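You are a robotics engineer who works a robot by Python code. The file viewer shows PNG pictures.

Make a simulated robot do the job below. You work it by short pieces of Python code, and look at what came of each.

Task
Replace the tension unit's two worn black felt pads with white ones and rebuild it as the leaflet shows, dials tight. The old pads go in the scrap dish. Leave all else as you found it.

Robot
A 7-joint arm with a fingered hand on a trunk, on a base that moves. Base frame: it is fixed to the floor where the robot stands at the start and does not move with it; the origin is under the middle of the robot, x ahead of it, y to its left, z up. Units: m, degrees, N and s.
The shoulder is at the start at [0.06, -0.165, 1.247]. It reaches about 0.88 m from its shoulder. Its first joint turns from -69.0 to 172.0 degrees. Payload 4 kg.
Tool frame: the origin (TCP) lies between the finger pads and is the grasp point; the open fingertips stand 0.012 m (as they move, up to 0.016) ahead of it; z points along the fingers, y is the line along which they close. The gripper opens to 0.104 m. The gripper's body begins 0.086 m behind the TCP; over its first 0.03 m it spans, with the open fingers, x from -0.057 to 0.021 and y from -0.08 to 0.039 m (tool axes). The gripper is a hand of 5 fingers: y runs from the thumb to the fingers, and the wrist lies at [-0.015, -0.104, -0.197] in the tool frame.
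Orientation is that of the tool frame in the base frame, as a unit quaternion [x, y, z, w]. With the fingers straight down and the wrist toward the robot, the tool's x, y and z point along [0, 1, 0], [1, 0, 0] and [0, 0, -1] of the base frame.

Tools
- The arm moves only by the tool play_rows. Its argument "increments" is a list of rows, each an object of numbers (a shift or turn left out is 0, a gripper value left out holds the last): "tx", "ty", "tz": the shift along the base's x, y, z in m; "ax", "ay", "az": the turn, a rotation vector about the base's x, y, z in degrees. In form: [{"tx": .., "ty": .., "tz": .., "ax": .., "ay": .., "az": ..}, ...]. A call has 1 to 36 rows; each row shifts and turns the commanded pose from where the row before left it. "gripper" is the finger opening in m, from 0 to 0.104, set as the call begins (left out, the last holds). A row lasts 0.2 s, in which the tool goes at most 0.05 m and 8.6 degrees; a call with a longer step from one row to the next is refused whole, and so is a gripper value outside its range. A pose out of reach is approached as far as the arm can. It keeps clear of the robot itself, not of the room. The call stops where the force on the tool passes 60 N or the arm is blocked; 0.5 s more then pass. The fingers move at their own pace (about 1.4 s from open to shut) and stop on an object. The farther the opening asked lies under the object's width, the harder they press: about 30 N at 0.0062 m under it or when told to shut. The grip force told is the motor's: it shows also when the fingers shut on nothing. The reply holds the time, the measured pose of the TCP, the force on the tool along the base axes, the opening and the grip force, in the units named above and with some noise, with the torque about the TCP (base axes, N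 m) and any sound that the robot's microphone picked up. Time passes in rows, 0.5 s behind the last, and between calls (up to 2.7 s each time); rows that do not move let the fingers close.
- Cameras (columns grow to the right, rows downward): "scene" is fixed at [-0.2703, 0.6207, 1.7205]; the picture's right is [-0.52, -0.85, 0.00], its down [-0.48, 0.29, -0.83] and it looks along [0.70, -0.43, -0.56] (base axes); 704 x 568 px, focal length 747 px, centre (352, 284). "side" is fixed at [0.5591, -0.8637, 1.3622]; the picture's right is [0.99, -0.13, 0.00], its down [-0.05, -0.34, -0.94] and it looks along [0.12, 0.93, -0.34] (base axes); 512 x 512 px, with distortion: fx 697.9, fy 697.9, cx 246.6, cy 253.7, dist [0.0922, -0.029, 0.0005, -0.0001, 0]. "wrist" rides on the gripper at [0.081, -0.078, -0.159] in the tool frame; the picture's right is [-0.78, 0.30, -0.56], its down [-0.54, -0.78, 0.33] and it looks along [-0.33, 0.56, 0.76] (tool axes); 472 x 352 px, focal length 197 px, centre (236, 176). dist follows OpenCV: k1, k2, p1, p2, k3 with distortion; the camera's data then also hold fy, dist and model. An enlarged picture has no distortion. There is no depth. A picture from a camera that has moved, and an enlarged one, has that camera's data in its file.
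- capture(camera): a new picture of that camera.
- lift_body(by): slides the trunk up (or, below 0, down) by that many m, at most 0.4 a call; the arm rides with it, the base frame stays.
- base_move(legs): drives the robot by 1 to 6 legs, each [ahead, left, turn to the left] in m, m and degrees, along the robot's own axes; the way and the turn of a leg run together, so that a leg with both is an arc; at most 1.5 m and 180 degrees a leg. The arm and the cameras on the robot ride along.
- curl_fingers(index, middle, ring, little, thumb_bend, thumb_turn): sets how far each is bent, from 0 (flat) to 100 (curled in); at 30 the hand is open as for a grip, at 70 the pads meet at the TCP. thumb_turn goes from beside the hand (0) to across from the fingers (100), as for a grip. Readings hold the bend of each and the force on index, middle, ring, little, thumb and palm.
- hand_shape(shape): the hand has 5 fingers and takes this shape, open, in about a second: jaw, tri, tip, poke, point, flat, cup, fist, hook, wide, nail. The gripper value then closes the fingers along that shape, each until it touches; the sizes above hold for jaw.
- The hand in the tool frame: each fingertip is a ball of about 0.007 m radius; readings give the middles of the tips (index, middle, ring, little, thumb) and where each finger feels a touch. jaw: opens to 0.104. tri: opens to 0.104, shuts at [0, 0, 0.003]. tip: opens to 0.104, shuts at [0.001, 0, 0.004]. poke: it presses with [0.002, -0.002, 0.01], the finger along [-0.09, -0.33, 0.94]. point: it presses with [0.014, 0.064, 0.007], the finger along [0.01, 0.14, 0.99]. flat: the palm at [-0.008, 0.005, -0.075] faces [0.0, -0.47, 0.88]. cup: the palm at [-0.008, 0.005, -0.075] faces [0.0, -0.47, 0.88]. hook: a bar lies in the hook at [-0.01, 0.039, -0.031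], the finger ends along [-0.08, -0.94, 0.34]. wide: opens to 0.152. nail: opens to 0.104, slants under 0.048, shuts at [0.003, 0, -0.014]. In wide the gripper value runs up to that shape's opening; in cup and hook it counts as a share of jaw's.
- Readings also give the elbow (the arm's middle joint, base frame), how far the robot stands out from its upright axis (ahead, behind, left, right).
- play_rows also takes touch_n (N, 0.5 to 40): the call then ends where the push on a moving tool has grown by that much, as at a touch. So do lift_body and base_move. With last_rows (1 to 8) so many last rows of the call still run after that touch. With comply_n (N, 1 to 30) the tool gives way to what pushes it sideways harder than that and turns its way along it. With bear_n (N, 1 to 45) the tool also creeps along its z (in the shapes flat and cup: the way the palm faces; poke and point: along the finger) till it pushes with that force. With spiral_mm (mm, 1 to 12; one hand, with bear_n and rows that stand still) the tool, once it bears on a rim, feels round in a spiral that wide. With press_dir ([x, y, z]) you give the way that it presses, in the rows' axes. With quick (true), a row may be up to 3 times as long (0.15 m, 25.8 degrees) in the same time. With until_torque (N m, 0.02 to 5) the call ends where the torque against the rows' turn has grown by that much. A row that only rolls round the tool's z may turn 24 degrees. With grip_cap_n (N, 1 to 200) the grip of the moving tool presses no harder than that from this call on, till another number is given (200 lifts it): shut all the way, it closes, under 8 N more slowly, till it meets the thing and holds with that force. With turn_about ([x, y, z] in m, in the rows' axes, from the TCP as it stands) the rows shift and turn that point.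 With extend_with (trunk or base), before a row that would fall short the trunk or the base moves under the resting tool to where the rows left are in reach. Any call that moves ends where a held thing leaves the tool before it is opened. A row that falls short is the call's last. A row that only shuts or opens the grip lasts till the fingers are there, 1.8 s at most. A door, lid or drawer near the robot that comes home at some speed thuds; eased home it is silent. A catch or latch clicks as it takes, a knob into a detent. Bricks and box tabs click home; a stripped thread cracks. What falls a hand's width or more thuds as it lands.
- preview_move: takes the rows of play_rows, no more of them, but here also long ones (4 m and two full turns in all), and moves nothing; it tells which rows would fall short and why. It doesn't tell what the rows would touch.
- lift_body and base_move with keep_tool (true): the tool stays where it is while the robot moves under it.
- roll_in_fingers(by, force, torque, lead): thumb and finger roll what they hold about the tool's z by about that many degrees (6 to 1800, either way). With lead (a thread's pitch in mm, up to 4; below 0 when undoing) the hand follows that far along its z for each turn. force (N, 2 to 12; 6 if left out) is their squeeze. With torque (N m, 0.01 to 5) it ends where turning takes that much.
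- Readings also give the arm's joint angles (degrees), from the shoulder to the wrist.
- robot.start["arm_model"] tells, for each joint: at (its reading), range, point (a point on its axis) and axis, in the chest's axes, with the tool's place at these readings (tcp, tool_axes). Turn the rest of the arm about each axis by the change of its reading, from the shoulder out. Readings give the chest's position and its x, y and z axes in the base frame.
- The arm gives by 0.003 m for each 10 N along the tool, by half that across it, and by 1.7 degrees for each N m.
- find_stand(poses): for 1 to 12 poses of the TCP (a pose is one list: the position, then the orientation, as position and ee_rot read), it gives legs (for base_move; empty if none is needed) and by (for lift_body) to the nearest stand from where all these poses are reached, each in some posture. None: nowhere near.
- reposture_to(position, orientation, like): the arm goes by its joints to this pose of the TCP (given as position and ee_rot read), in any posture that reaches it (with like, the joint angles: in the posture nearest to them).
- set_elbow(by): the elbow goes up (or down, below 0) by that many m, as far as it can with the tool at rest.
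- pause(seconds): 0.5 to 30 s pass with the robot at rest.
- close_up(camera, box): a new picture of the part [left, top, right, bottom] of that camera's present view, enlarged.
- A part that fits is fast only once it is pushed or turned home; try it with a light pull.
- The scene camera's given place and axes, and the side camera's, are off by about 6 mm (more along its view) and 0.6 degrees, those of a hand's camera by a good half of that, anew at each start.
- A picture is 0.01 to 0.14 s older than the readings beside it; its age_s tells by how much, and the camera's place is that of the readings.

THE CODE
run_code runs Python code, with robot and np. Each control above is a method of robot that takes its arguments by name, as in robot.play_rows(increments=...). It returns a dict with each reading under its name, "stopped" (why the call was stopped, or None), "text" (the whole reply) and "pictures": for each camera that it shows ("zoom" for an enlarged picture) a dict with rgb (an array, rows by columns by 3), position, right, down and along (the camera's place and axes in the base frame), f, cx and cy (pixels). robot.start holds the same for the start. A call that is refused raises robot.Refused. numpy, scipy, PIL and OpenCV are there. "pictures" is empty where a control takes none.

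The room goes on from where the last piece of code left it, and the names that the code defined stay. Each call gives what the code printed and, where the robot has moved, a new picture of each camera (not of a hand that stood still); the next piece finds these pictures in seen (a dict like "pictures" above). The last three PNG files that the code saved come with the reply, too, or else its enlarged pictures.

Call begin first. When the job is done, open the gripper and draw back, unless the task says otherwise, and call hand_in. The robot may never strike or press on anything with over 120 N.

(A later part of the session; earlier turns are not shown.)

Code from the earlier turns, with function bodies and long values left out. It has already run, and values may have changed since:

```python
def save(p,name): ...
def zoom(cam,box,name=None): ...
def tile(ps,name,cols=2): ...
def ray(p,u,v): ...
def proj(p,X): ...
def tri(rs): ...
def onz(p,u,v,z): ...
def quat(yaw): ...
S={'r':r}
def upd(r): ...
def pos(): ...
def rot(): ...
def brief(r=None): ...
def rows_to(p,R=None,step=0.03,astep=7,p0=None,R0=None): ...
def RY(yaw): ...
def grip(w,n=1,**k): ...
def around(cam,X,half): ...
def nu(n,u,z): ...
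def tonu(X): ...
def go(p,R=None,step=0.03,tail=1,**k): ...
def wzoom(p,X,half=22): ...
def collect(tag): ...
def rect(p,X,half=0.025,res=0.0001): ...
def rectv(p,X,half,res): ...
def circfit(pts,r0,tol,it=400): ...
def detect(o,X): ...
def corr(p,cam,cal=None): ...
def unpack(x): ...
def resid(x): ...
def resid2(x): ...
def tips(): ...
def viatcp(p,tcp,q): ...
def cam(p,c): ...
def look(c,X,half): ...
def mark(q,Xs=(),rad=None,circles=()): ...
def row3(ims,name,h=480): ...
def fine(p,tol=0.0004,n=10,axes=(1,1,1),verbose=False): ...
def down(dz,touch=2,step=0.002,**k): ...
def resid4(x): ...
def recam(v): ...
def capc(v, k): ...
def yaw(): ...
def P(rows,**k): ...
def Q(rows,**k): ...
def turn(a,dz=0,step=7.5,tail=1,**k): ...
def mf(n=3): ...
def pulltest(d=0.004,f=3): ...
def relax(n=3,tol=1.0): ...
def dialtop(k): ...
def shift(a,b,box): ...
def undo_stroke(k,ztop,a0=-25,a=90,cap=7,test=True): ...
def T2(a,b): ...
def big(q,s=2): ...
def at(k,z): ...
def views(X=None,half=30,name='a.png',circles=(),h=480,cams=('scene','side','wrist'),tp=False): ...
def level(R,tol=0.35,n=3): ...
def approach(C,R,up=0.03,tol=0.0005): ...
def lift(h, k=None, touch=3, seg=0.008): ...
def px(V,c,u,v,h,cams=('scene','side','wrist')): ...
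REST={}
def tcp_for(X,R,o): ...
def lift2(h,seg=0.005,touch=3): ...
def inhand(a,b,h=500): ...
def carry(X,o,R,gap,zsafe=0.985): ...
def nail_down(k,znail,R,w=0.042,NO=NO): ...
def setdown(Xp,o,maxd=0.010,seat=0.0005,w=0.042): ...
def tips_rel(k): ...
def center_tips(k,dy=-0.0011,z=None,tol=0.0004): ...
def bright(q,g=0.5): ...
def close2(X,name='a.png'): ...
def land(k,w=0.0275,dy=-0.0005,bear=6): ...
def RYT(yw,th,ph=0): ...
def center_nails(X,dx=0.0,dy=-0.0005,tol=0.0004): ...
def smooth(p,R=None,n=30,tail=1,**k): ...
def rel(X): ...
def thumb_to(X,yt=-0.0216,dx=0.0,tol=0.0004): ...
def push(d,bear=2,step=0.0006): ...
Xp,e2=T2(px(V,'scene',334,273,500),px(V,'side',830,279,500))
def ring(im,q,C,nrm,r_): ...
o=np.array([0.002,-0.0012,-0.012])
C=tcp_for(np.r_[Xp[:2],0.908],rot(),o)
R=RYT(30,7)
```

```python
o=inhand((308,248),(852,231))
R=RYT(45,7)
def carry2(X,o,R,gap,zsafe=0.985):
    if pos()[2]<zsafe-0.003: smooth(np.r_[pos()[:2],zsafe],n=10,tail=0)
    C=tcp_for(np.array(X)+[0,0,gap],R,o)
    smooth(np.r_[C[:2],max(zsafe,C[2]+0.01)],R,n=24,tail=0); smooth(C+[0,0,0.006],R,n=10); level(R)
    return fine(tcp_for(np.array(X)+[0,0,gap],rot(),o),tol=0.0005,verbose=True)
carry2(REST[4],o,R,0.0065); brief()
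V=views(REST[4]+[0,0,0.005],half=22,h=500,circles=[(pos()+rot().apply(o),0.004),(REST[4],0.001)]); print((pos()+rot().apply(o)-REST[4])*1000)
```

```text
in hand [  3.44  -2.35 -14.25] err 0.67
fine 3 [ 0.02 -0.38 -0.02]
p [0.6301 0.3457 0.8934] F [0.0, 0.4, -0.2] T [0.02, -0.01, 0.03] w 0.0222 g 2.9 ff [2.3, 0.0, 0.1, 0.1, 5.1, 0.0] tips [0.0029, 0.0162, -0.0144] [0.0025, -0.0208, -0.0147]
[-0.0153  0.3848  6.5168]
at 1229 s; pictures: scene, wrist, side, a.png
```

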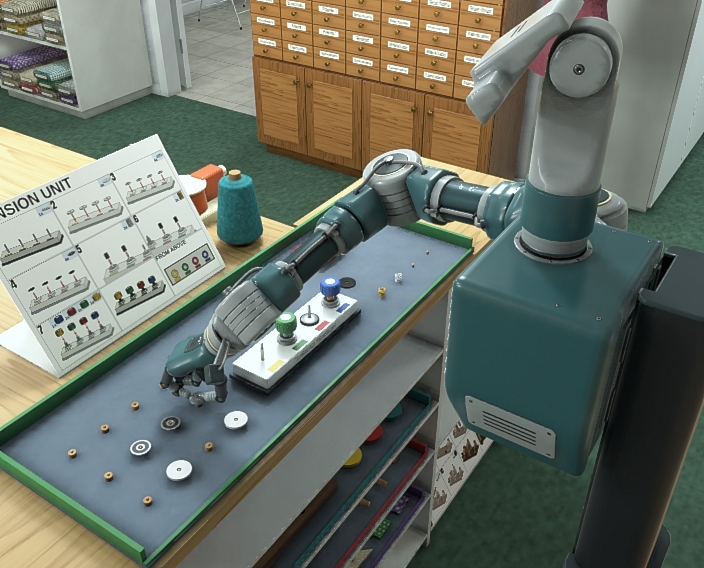

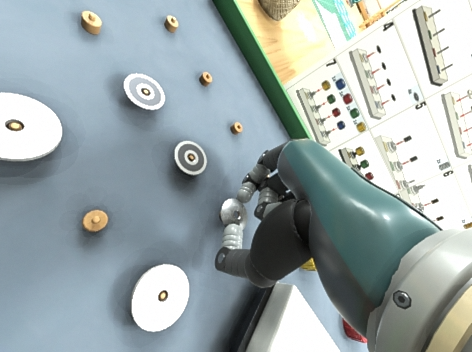

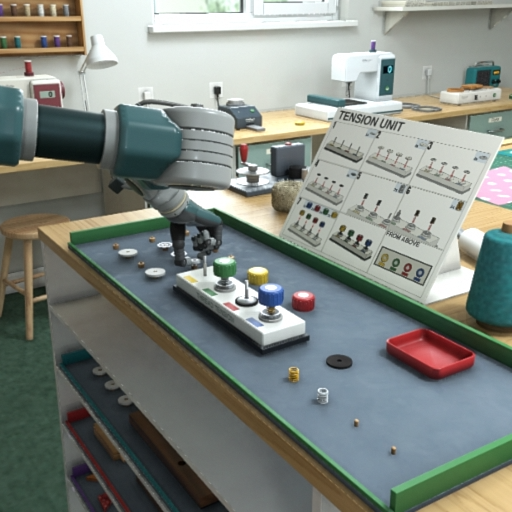

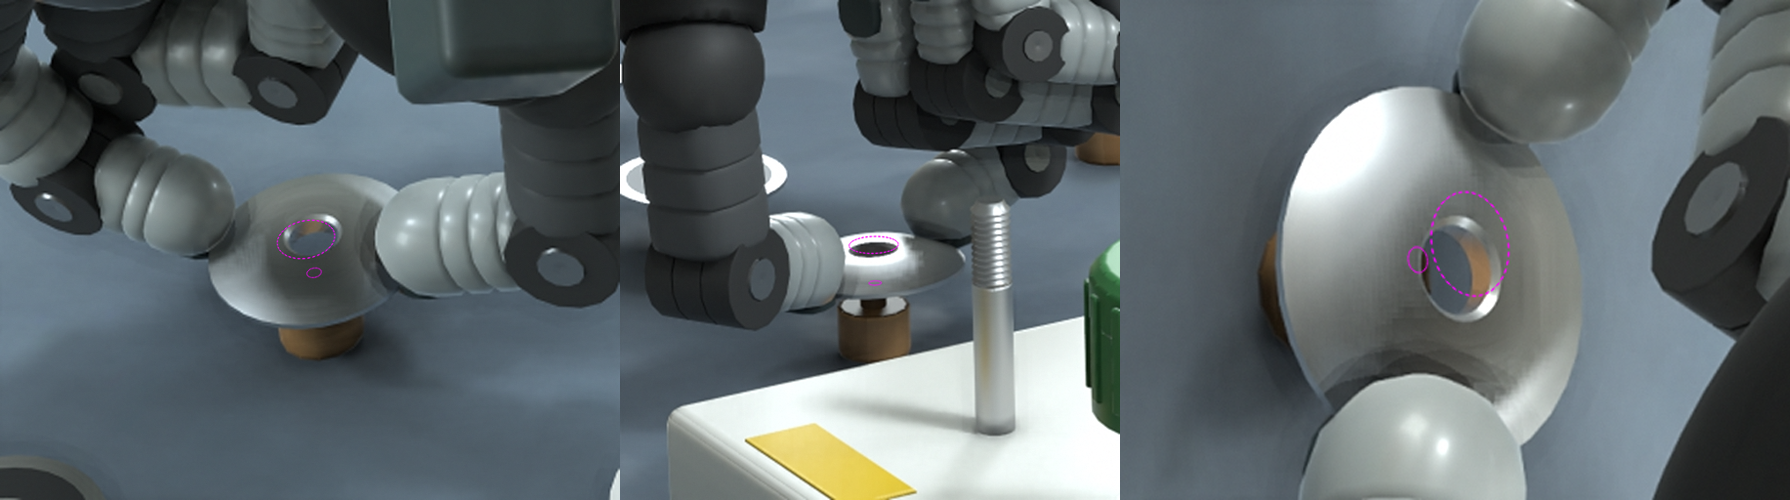

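```python
o=inhand((312,235),(873,247))
fine(tcp_for(REST[4]+[0,0,0.0055],rot(),o),tol=0.0004,verbose=True)
print(setdown(REST[4],o,seat=0.0008))
V=views(REST[4]+[0,0,0.002],half=22,h=350)
```

```text
in hand [  2.76  -3.11 -14.33] err 0.39
fine 9 [-1.92  0.12 -0.19]
STOPPED: stopped in row 6: the force on the tool changed by as much as was asked; the commanded pose now lies on the row's line, as far along as the tool got
rel [0.8194 0.3797 2.1863]
p [0.631  0.3467 0.8889] F [-1.3, 0.3, 0.0] T [-0.01, -0.02, 0.02] w 0.0222 g 2.8 ff [2.3, 0.1, 0.1, 0.0, 6.2, 0.0] tips [0.0029, 0.0162, -0.0144] [0.0033, -0.021, -0.0149]
False
at 1236 s; pictures: scene, wrist, side, a.png
```

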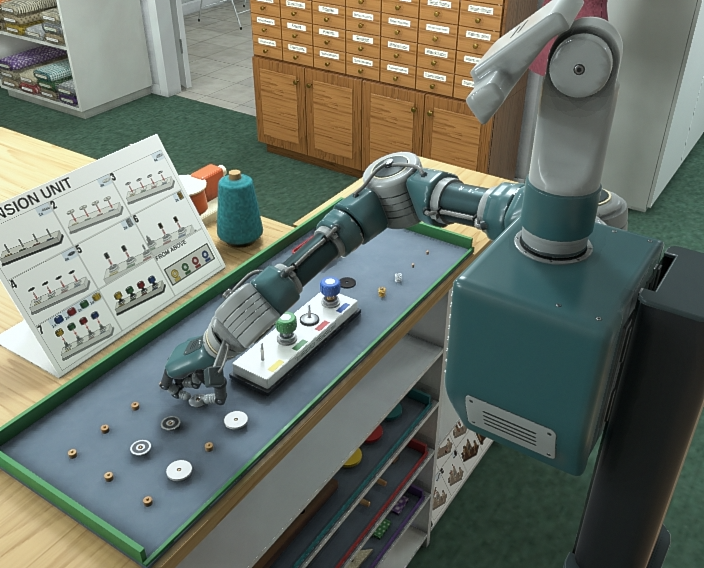

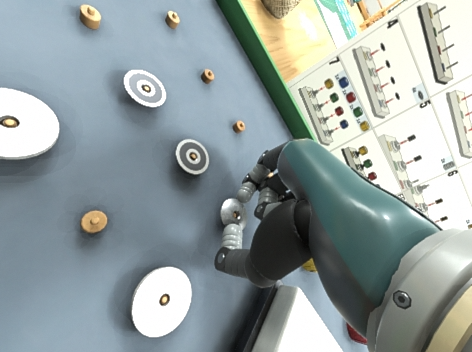

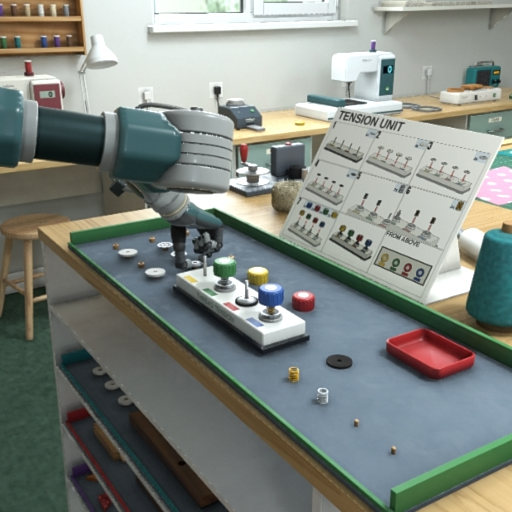

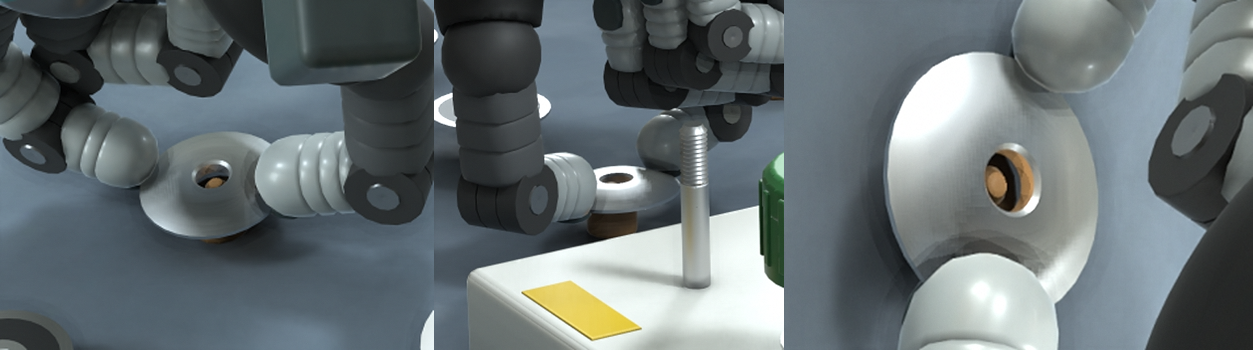

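```python
def setdown(Xp,o,maxd=0.010,seat=0.0008,w=0.042):
    for t in range(3):
        r=Q([{'tz':-0.0007}]*int(maxd/0.0007),touch_n=1.8); st=r['stopped']; F=mf(); e=(pos()+rot().apply(o)-Xp); print('rel',e*1000,F,bool(st))
        if e[2]<seat or F[2]>1.0: break
    if e[2]<seat:
        views(Xp+[0,0,0.002],half=22,h=350,name='b.png')
        grip(w,2); P([{'tz':0.003}]*6+[{}]); return True
    return False
P([{'tx':-0.0005},{}]); print(setdown(REST[4],o,maxd=0.005))
V=views(REST[4]+[0,0,0.002],half=22,h=350)
```

```text
rel [0.7194 1.9797 0.5863] [-0.22 -0.09  1.11] True
True
at 1242 s; pictures: scene, wrist, side, b.png, a.png
```

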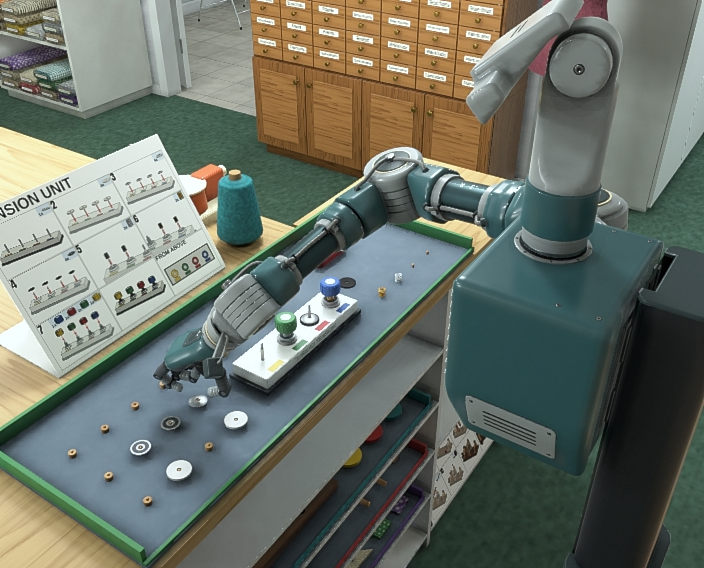

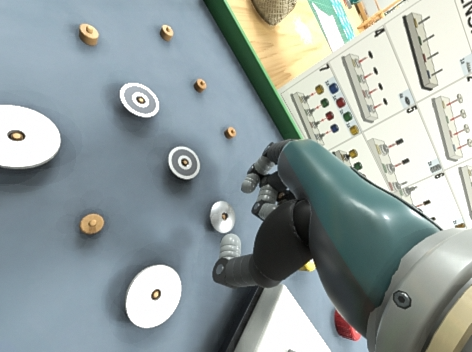

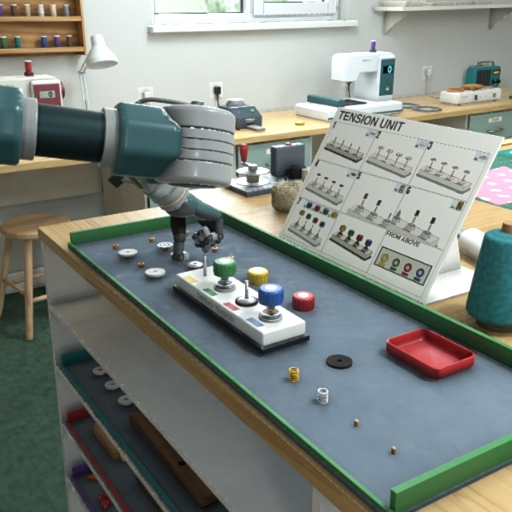

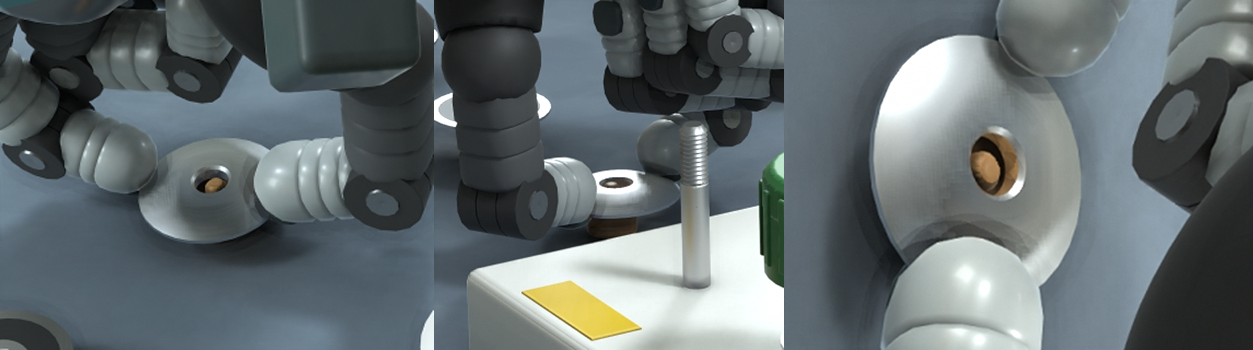

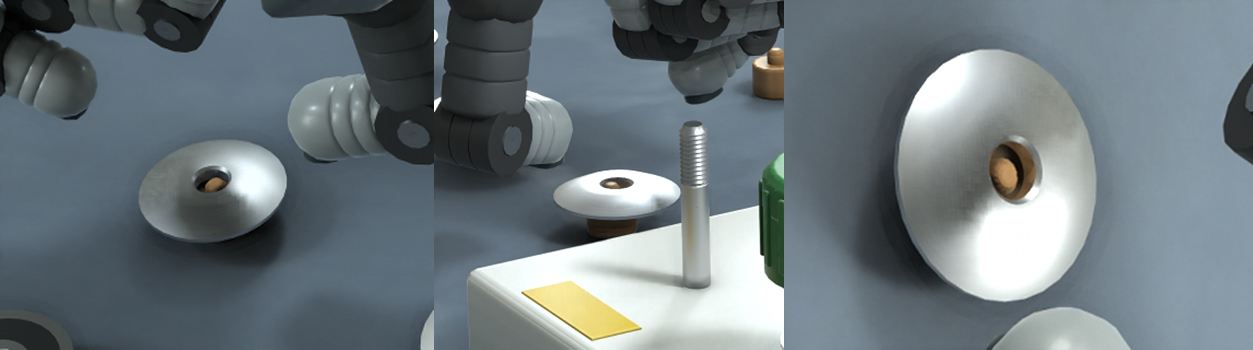

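```python
def pick_pad_flat(X,yw=25,ztray=0.8897):
    R=RYT(yw,0)
    if pos()[2]<0.98: go(np.r_[pos()[:2],0.985],step=0.02)
    C=tcp_for(np.r_[X[:2],ztray],R,[0.002,-0.0008,-0.008])
    go(np.r_[C[:2],0.985],R); grip(0.046); go(C+[0,0,0.012],R,step=0.015); level(R); center_nails(X,dy=-0.0005)
    r=Q([{'tz':-0.001}]*20,touch_n=2); r=P([{}]*5,bear_n=3); brief()
    r=P([{}]*10,gripper=0.0,grip_cap_n=5,bear_n=3); brief(); print(S['r'].get('touch'))
    r=P([{'tz':0.0015}]*6+[{}]); brief()
pick_pad_flat(Xp,yw=20)
V=views(pos()+[0,0,0.008],half=22,h=400,name='b.png')
D={c:look(c,nu(0.816,-0.445,0.9),55 if c=='side' else 35) for c in('scene','side')}
row3([D['scene'],D['side']],'a.png',512)
```

```text
p [ 0.7934 -0.0427  0.88  ] F [-1.4, -1.2, 3.5] T [0.0, 0.02, 0.02] w 0.0461 g 0.0 ff [0.7, 0.1, 0.1, 0.1, 3.2, 0.0] tips [0.0008, 0.0301, -0.0145] [0.001, -0.0315, -0.0155]
p [ 0.7937 -0.0425  0.8806] F [1.1, -0.2, 3.4] T [-0.03, -0.01, 0.0] w 0.0286 g 5.0 ff [6.7, 0.1, 0.0, 0.0, 5.4, 0.0] tips [0.002, 0.021, -0.0143] [0.0022, -0.0243, -0.0149]
[[0.001, 0.0174, -0.0083], None, None, None, [-0.0011, -0.0183, -0.007]]
p [ 0.7949 -0.0418  0.888 ] F [-0.2, 1.0, -0.1] T [0.01, -0.02, 0.02] w 0.0281 g 4.8 ff [4.8, 0.0, 0.1, 0.1, 4.7, 0.1] tips [0.0019, 0.0214, -0.0126] [0.0022, -0.0243, -0.0149]
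at 1260 s; pictures: scene, wrist, side, b.png, a.png
```

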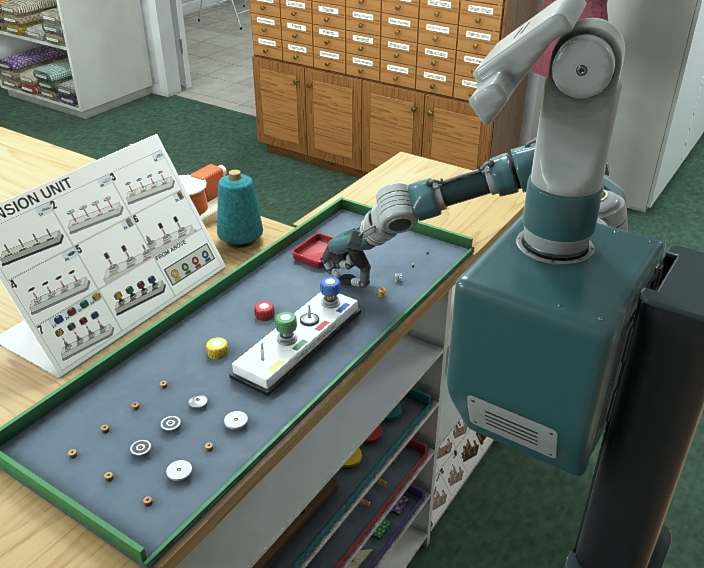

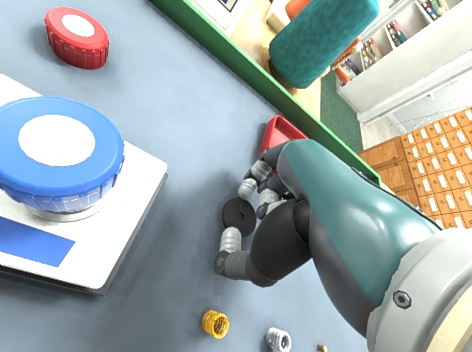

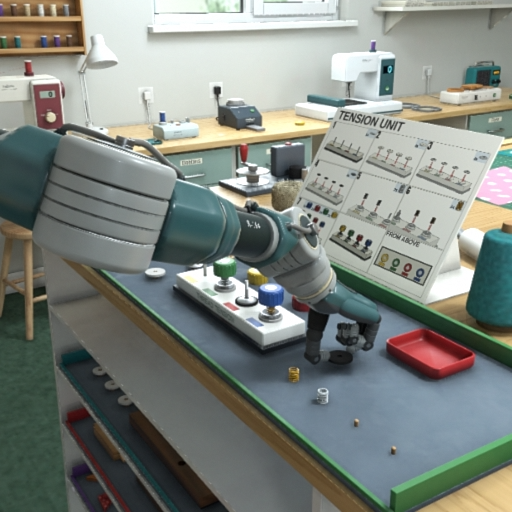

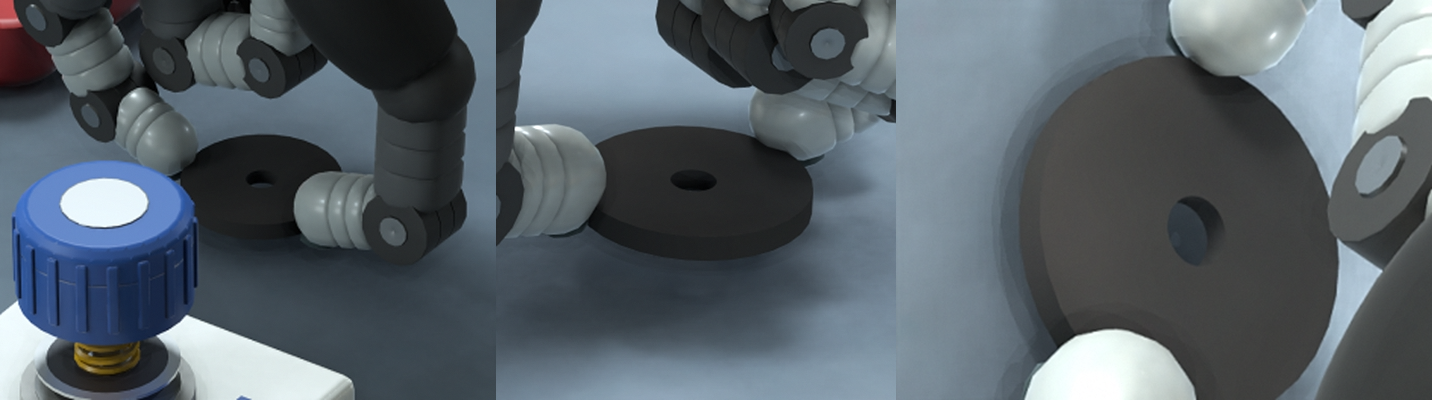

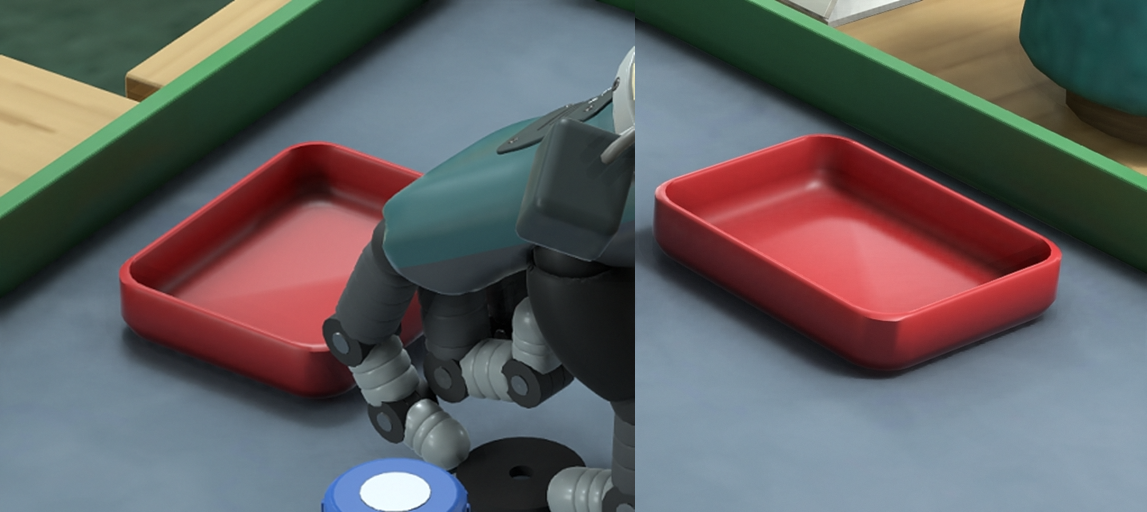

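```python
s_=568/512
print(tonu(T2((D['scene'],124*s_,268*s_),(D['side'],823-635,136))[0]),tonu(T2((D['scene'],315*s_,349*s_),(D['side'],659-635,186))[0]),tonu(T2((D['scene'],315*s_,144*s_),(D['side'],1057-635,250))[0]))
cs=[onz(D['side'],u-635,v,0.906) for u,v in ((823,136),(659,186),(1057,250),(885,320))]; print([tonu(c) for c in cs]); DC=np.mean(cs,0); print(tonu(DC))
```

```text
[ 0.8445 -0.3907  0.9113] [ 0.7766 -0.3872  0.9098] [ 0.8416 -0.482   0.9108]
[array([ 0.8486, -0.3856,  0.906 ]), array([ 0.7815, -0.3822,  0.906 ]), array([ 0.8489, -0.4765,  0.906 ]), array([ 0.7757, -0.4773,  0.906 ])]
[ 0.8137 -0.4304  0.906 ]
at 1260 s; pictures: none, as the robot has not moved
```

```python
def to_dish(u):
    R=RYT(25,0); smooth(np.r_[pos()[:2],0.93],n=6,tail=0)
    C=tcp_for(nu(0.809,u,0.9135),R,[0.002,-0.001,-0.008]); smooth(np.r_[C[:2],0.93],R,n=12)
    r=down(pos()[2]-C[2],2,0.002); brief()
    grip(0.044,3); P([{'tz':0.006}]*10+[{}])
to_dish(-0.452)
V=views(nu(0.809,-0.436,0.9),half=45,h=450)
```

```text
p [ 0.9253 -0.0702  0.905 ] F [-0.2, -0.3, -1.0] T [-0.03, -0.02, 0.0] w 0.0283 g 5.0 ff [5.9, 0.1, 0.0, 0.0, 5.4, 0.0] tips [0.0019, 0.0214, -0.0126] [0.0012, -0.0241, -0.014]
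at 1271 s; pictures: scene, wrist, side, a.png
```

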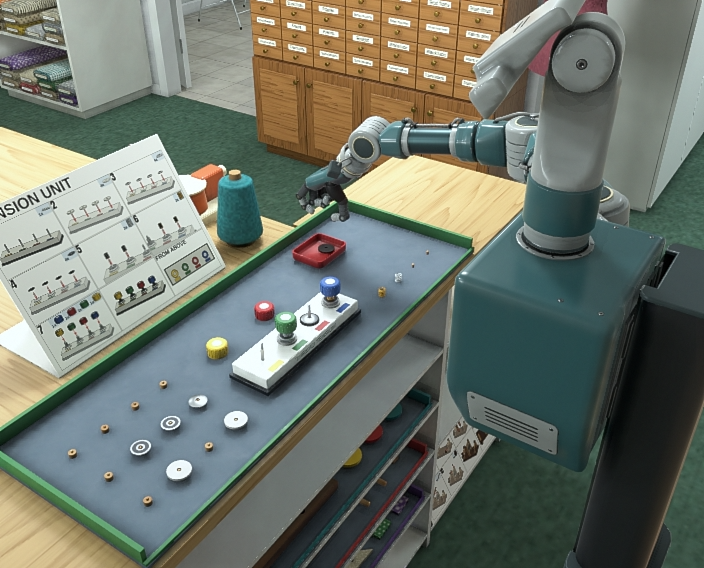

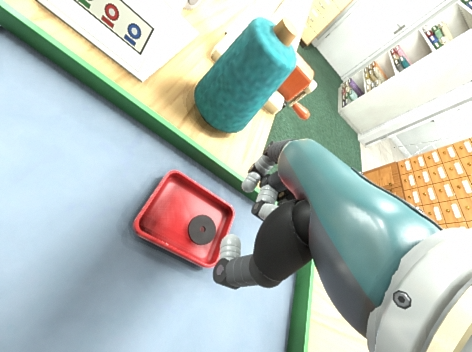

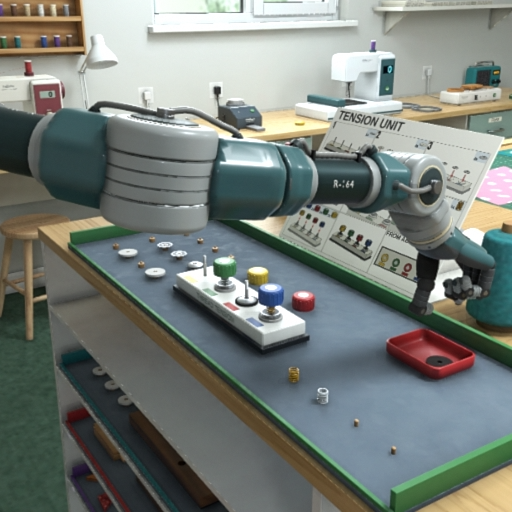

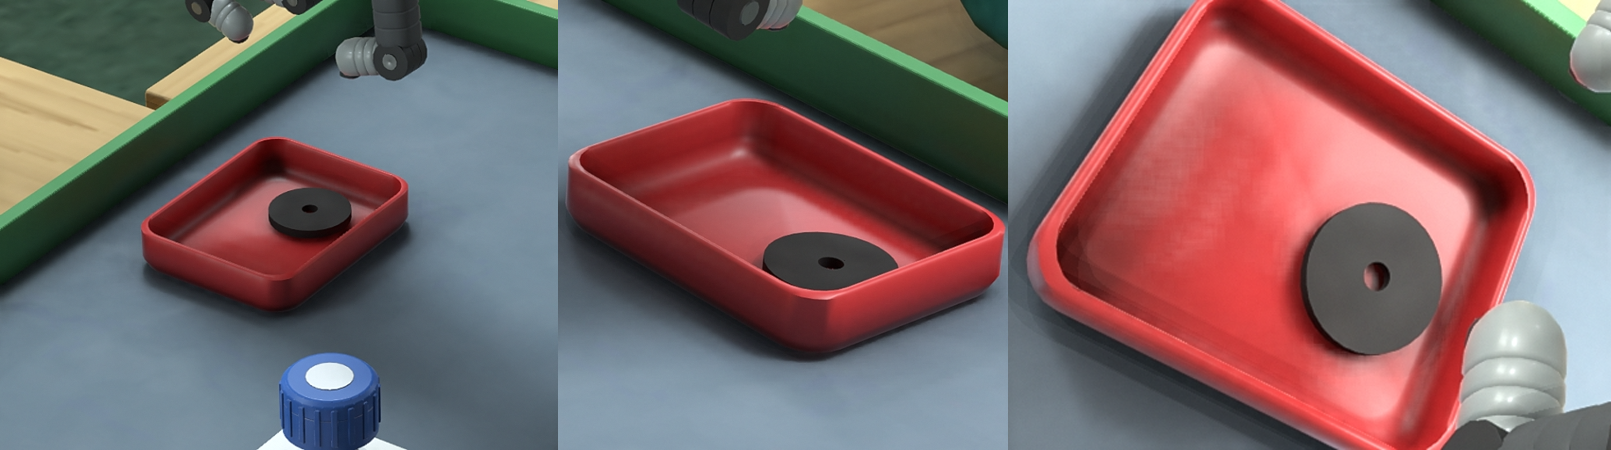

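```python
R=RYT(45,0); NO=np.array([0.0022,-0.0004,-0.008])
C,ok=nail_down('R',0.932,R,w=0.046,NO=NO); print(S['r']['elbow'])
center_nails(at('R',0),dx=0.0006,dy=-0.0003); print(tips_rel('R'),mf())
r=Q([{'tz':-0.001}]*14,touch_n=2); r=P([{}]*6,bear_n=3); brief(); print(S['r'].get('touch'),tips_rel('R'))
V=views(at('R',0.935),half=34,h=450,name='b.png')
ff=S['r']['finger forces']
if max(ff[1:4])<0.5 and pos()[2]<0.9165:
    r=P([{}]*10,gripper=0.0,grip_cap_n=5,bear_n=3); brief(); print(S['r'].get('touch'),tips_rel('R'))
    for i in range(7):
        F=np.array(S['r'].get('mean force',[0,0,0])); dd=np.clip(F[:2]*0.0002,-0.0004,0.0004) if np.linalg.norm(F[:2])>0.8 else np.zeros(2)
        r=P([{'tz':0.001,'tx':dd[0],'ty':dd[1]},{},{},{}]); print(round(pos()[2],4),r.get('mean force'),r['width'],r['finger forces'],r.get('touch'))
        if r['stopped'] or r['finger forces'][0]<0.5 : break
    close2(at('R',0.930))
```

```text
err [ 0.343  -0.0882  0.3   ]
[0.5401, -0.2749, 1.2269]
[array([  0.2,  30.1, -10.6]), array([ -0.5, -31.1, -12.7])] [-0.23  0.17 -0.18]
p [0.6891 0.1026 0.916 ] F [-0.3, -0.2, 3.5] T [-0.05, 0.05, -0.05] w 0.0457 g 0.0 ff [0.6, 0.0, 0.0, 0.0, 3.0, 0.0] tips [0.0018, 0.0296, -0.0134] [0.0011, -0.0304, -0.0149]
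[[0.0049, 0.0257, -0.0062], None, None, None, [-0.002, -0.0247, -0.0053]] [array([-0.8, 30.5, -2.4]), array([ -1.5, -29.5,  -3.9])]
p [0.6889 0.102  0.9161] F [0.5, -0.8, 1.7] T [0.0, 0.02, 0.0] w 0.0284 g 4.8 ff [6.8, 0.0, 0.1, 0.0, 5.6, 0.0] tips [0.0022, 0.0209, -0.0135] [0.0016, -0.0244, -0.0156]
[[0.0001, 0.0176, -0.0075], None, None, None, [0.0038, -0.0184, -0.009]] [array([-0.7, 21.2, -2.6]), array([ -1.3, -24.1,  -4.7])]
0.9161 [0.47, -0.66, 3.02] 0.0284 [6.8, 0.0, 0.0, 0.0, 5.7, 0.0] [[-0.0006, 0.0168, -0.0078], None, None, None, [0.0037, -0.0177, -0.0089]]
0.9166 [-0.2, -0.11, 0.06] 0.0282 [5.0, 0.0, 0.0, 0.0, 4.9, 0.0] [[-0.0008, 0.0165, -0.0083], None, None, None, [0.0054, -0.0181, -0.0087]]
0.9152 [0.02, -0.43, -0.45] 0.0281 [4.9, 0.0, 0.0, 0.1, 4.7, 0.1] [[-0.001, 0.0169, -0.008], None, None, None, [0.0055, -0.0179, -0.0093]]
0.9178 [0.77, -1.48, -1.09] 0.0281 [4.6, 0.2, 0.0, 0.0, 4.9, 0.1] [[-0.0011, 0.0174, -0.008], None, None, None, [0.0053, -0.0178, -0.0081]]
0.9188 [0.42, -0.54, 0.05] 0.028 [4.7, 0.1, 0.0, 0.1, 4.7, 0.0] [[-0.0007, 0.0162, -0.0082], None, None, None, [0.0051, -0.0178, -0.0083]]
0.9206 [0.01, 0.01, -0.04] 0.028 [4.7, 0.1, 0.0, 0.0, 4.7, 0.0] [[-0.0012, 0.0155, -0.008], None, None, None, [0.0057, -0.0189, -0.0081]]
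0.9209 [-0.08, -0.46, 0.13] 0.028 [4.8, 0.0, 0.1, 0.0, 4.7, 0.1] [[-0.0011, 0.016, -0.0083], None, None, None, [0.0052, -0.0183, -0.0088]]
at 1318 s; pictures: scene, wrist, side, b.png, a.png
```

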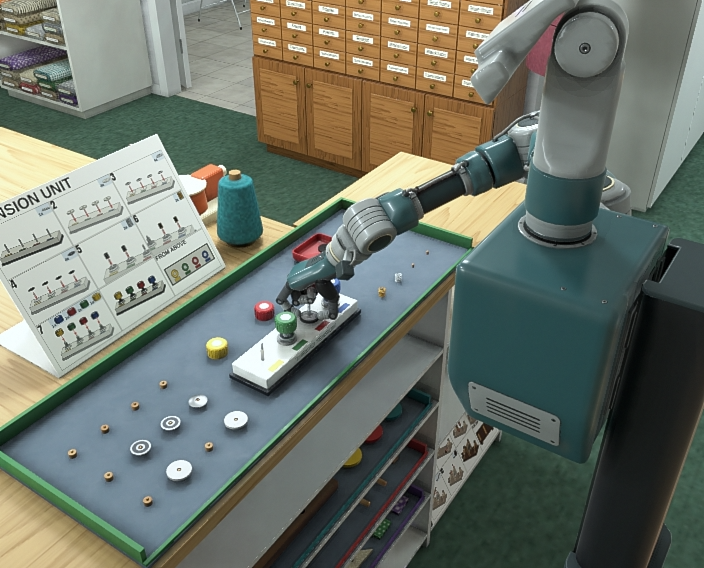

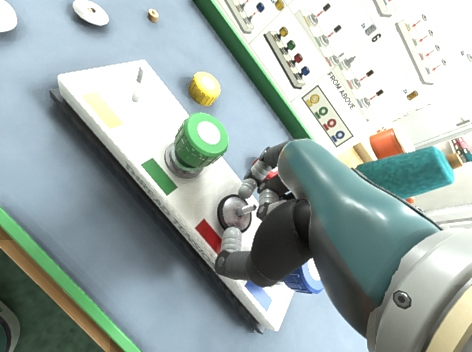

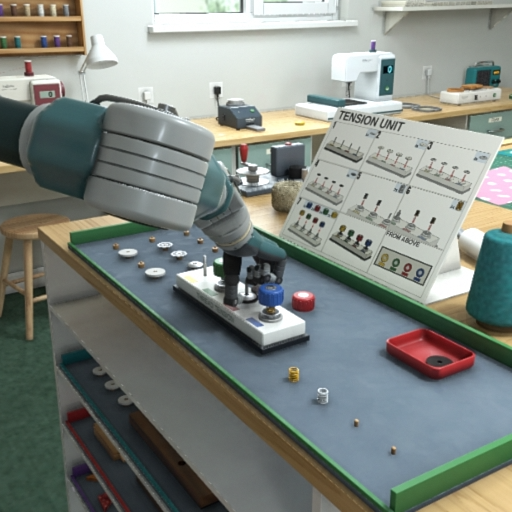

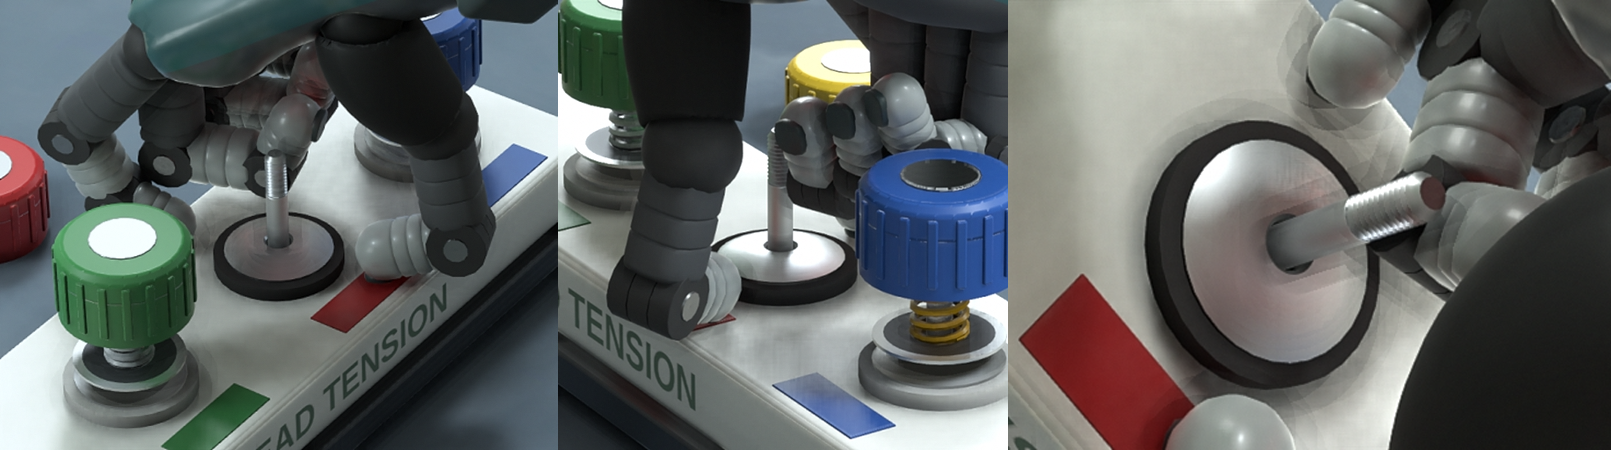

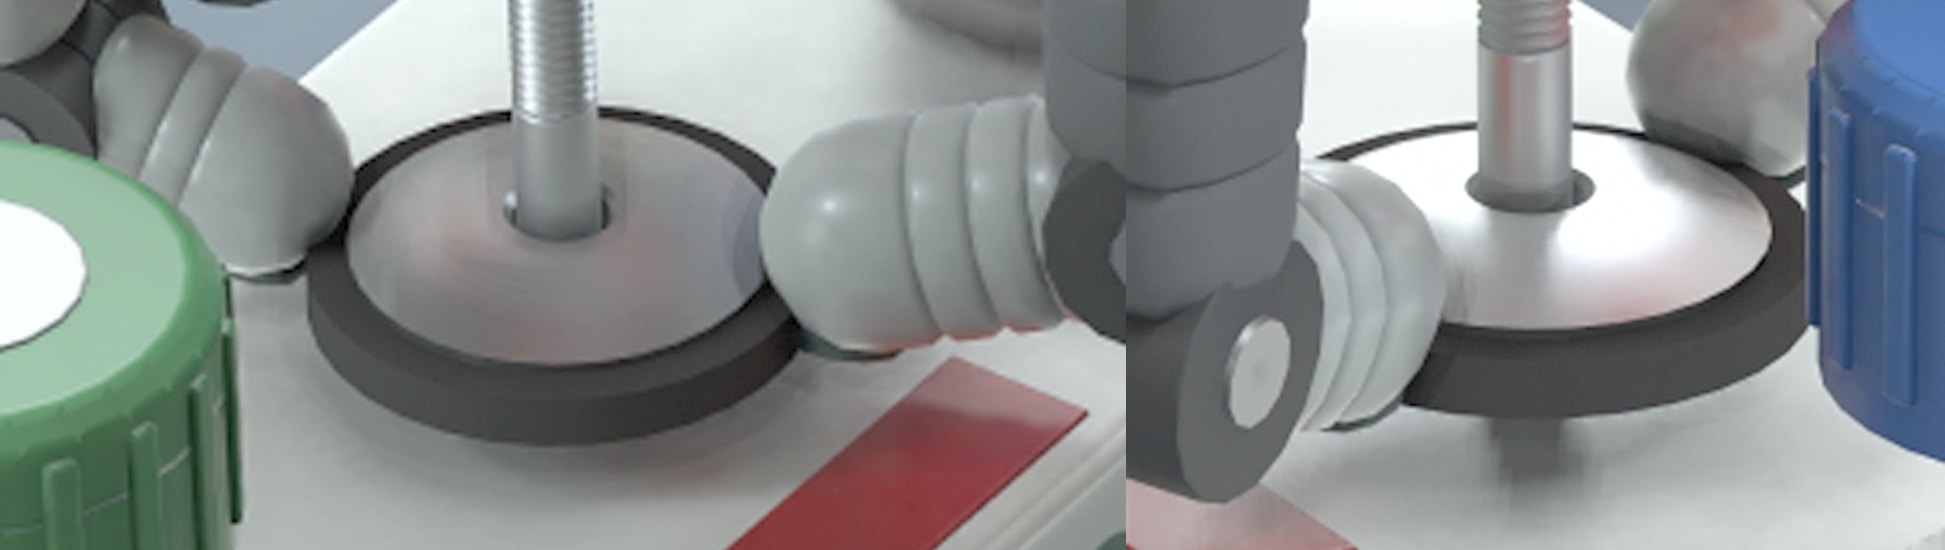

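```python
print(lift2(0.023,seg=0.003)); print(relax(3,0.5)); upd(robot.pause(seconds=2)); brief(); print(S['r'].get('touch'))
close2(at('R',pos()[2]+0.012))
```

```text
0.9208 [ 0.2  0.  -0. ] | 0.9236 [ 2.5 -0.5 -0.7] | 0.9268 [ 1.6 -0.1 -0.9] | 0.9294 [-0.  -0.1  0. ] | 0.9323 [ 0.5 -0.4  0. ] | 0.9364 [-0.1 -0.4 -0.2] | 0.939 [-0.3 -0.1  0.1] | 0.9409 [ 0.   0.1 -0.1] | True
[-0.07 -0.28  0.04]
p [0.6899 0.103  0.9451] F [0.5, -0.2, 0.6] T [0.03, -0.03, -0.05] w 0.0273 g 5.4 ff [5.8, 0.1, 0.1, 0.1, 5.5, 0.1] tips [0.0024, 0.0211, -0.012] [0.0022, -0.0225, -0.0138]
[[-0.0021, 0.0163, -0.0074], None, None, None, [-0.0026, -0.0171, -0.0065]]
at 1335 s; pictures: scene, wrist, side, a.png
```

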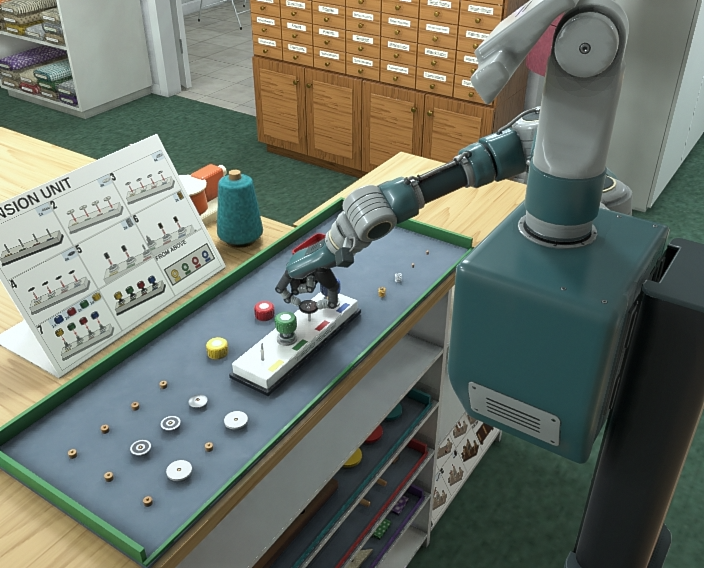

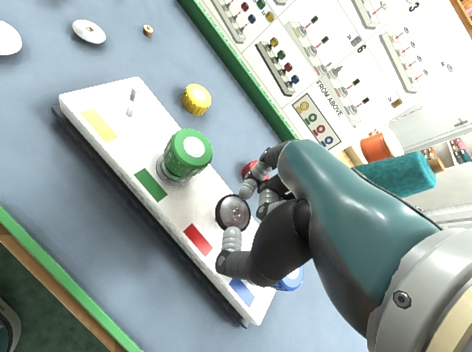

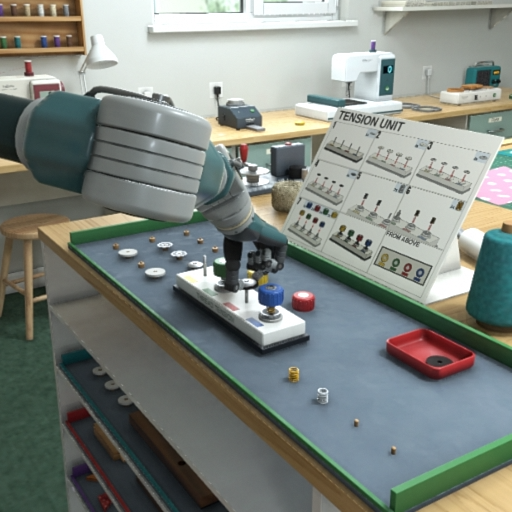

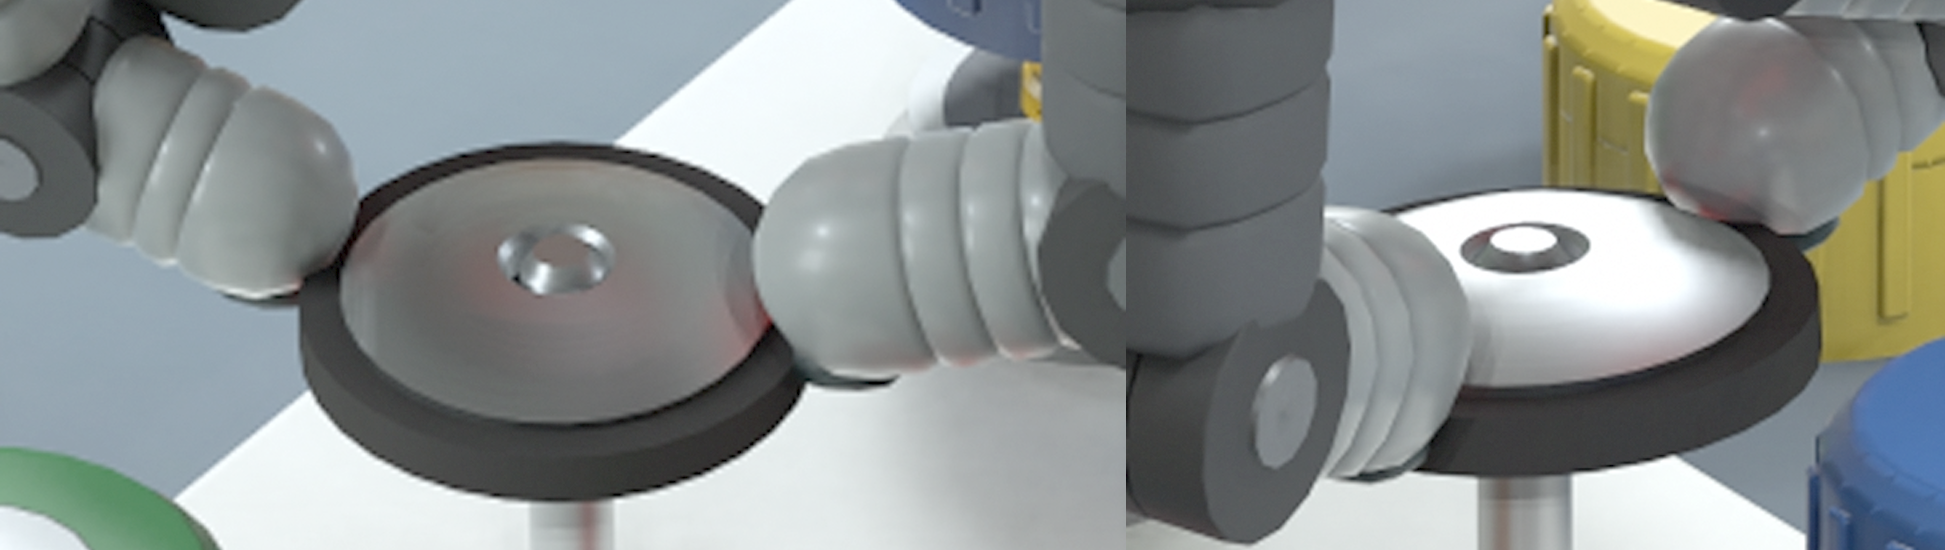

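```python
import inspect
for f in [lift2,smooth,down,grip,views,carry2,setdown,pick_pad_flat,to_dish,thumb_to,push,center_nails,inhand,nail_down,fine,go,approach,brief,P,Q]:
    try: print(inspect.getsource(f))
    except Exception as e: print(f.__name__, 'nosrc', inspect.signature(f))
print(pos(), yaw())
V=views(at('R',0.955),0.035,'v.png')
```

```text
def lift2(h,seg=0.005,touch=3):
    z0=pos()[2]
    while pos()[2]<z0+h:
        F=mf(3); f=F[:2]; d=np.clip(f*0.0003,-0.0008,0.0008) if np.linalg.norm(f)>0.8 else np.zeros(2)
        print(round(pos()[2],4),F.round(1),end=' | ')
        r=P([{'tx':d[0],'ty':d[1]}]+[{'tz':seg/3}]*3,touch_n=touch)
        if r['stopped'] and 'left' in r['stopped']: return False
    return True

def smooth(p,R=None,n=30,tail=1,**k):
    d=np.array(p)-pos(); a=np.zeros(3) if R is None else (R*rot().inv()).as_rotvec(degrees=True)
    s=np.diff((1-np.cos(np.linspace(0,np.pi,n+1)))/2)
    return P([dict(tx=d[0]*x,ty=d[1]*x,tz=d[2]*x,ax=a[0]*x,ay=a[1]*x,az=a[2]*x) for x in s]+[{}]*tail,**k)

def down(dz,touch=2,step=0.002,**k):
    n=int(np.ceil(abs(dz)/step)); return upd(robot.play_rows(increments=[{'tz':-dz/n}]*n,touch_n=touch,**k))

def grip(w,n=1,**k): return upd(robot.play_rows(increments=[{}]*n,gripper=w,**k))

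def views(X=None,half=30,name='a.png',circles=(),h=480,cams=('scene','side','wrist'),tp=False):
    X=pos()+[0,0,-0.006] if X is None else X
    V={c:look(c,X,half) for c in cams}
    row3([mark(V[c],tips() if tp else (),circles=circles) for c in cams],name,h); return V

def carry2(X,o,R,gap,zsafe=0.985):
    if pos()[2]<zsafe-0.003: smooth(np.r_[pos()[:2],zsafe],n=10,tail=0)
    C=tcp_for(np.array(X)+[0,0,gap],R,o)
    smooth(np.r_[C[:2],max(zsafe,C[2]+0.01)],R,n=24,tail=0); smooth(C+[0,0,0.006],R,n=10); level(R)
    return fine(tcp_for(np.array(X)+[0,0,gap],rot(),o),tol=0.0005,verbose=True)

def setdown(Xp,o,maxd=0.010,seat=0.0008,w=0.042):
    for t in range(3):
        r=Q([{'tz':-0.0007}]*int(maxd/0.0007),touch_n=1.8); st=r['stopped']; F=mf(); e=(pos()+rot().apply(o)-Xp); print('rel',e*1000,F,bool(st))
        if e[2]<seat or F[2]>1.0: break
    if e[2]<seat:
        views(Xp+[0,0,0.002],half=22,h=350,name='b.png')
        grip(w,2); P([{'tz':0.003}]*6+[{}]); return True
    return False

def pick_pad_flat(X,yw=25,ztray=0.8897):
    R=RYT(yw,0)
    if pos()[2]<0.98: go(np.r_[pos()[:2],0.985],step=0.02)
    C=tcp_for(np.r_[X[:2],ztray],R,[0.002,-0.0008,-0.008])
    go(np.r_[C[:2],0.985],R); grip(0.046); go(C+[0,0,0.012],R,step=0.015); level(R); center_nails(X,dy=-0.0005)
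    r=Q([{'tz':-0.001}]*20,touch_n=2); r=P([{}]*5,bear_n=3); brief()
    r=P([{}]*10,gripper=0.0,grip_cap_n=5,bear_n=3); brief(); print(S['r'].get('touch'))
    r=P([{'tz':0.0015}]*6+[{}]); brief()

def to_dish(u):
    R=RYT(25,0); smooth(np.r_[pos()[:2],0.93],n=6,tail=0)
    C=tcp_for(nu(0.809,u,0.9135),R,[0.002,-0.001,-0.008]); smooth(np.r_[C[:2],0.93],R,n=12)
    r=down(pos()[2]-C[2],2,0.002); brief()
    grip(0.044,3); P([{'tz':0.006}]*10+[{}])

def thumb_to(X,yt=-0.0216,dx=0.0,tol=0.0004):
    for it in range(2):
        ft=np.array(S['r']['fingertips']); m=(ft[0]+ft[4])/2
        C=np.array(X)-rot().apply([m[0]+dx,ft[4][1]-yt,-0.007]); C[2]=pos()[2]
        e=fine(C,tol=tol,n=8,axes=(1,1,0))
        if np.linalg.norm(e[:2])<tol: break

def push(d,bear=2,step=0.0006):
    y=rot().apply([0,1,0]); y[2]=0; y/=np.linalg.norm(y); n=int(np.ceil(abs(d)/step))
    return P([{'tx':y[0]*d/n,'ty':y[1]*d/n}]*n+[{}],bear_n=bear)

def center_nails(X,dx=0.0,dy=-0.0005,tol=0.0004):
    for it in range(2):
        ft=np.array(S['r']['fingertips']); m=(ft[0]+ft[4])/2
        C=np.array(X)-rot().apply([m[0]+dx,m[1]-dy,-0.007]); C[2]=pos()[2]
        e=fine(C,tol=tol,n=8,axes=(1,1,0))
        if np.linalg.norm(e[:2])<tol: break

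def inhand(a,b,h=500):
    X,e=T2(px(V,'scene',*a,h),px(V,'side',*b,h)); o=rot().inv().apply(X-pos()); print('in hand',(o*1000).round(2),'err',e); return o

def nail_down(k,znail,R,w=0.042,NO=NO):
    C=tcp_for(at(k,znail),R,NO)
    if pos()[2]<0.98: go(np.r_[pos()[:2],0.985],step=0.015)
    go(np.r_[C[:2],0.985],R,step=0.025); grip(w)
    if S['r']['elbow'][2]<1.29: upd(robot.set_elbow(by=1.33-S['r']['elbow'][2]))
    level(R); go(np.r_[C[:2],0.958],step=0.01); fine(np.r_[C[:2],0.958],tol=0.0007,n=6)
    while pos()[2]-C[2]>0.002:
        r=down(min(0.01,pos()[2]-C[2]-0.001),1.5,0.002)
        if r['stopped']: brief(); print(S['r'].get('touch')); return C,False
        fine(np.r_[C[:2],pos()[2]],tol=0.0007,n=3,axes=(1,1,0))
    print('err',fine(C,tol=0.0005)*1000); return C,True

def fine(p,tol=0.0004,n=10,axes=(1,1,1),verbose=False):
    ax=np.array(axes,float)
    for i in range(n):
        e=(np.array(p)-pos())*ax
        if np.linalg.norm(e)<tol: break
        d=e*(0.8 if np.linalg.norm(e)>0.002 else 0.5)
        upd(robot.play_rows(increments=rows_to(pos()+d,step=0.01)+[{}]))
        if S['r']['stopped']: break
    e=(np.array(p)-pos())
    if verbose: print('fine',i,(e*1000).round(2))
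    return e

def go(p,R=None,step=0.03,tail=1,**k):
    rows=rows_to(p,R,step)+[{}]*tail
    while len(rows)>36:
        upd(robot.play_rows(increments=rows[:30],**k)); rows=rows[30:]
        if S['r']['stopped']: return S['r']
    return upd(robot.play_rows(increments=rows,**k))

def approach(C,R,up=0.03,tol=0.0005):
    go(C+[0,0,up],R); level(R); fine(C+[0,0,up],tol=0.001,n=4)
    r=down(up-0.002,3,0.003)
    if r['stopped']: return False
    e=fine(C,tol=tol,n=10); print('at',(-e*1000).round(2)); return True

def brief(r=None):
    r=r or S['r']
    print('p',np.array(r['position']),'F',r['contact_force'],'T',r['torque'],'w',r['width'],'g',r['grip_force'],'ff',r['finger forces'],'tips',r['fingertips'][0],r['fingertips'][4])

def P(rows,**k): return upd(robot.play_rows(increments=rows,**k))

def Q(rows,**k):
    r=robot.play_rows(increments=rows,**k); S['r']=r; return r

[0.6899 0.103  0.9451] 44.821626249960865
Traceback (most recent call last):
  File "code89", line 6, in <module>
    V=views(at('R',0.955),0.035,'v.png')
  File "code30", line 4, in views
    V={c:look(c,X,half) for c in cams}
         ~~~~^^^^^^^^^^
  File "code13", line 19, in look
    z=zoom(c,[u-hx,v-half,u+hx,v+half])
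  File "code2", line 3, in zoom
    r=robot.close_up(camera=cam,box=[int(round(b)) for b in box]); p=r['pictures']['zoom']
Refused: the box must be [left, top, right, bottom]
at 1335 s; pictures: none, as the robot has not moved
```

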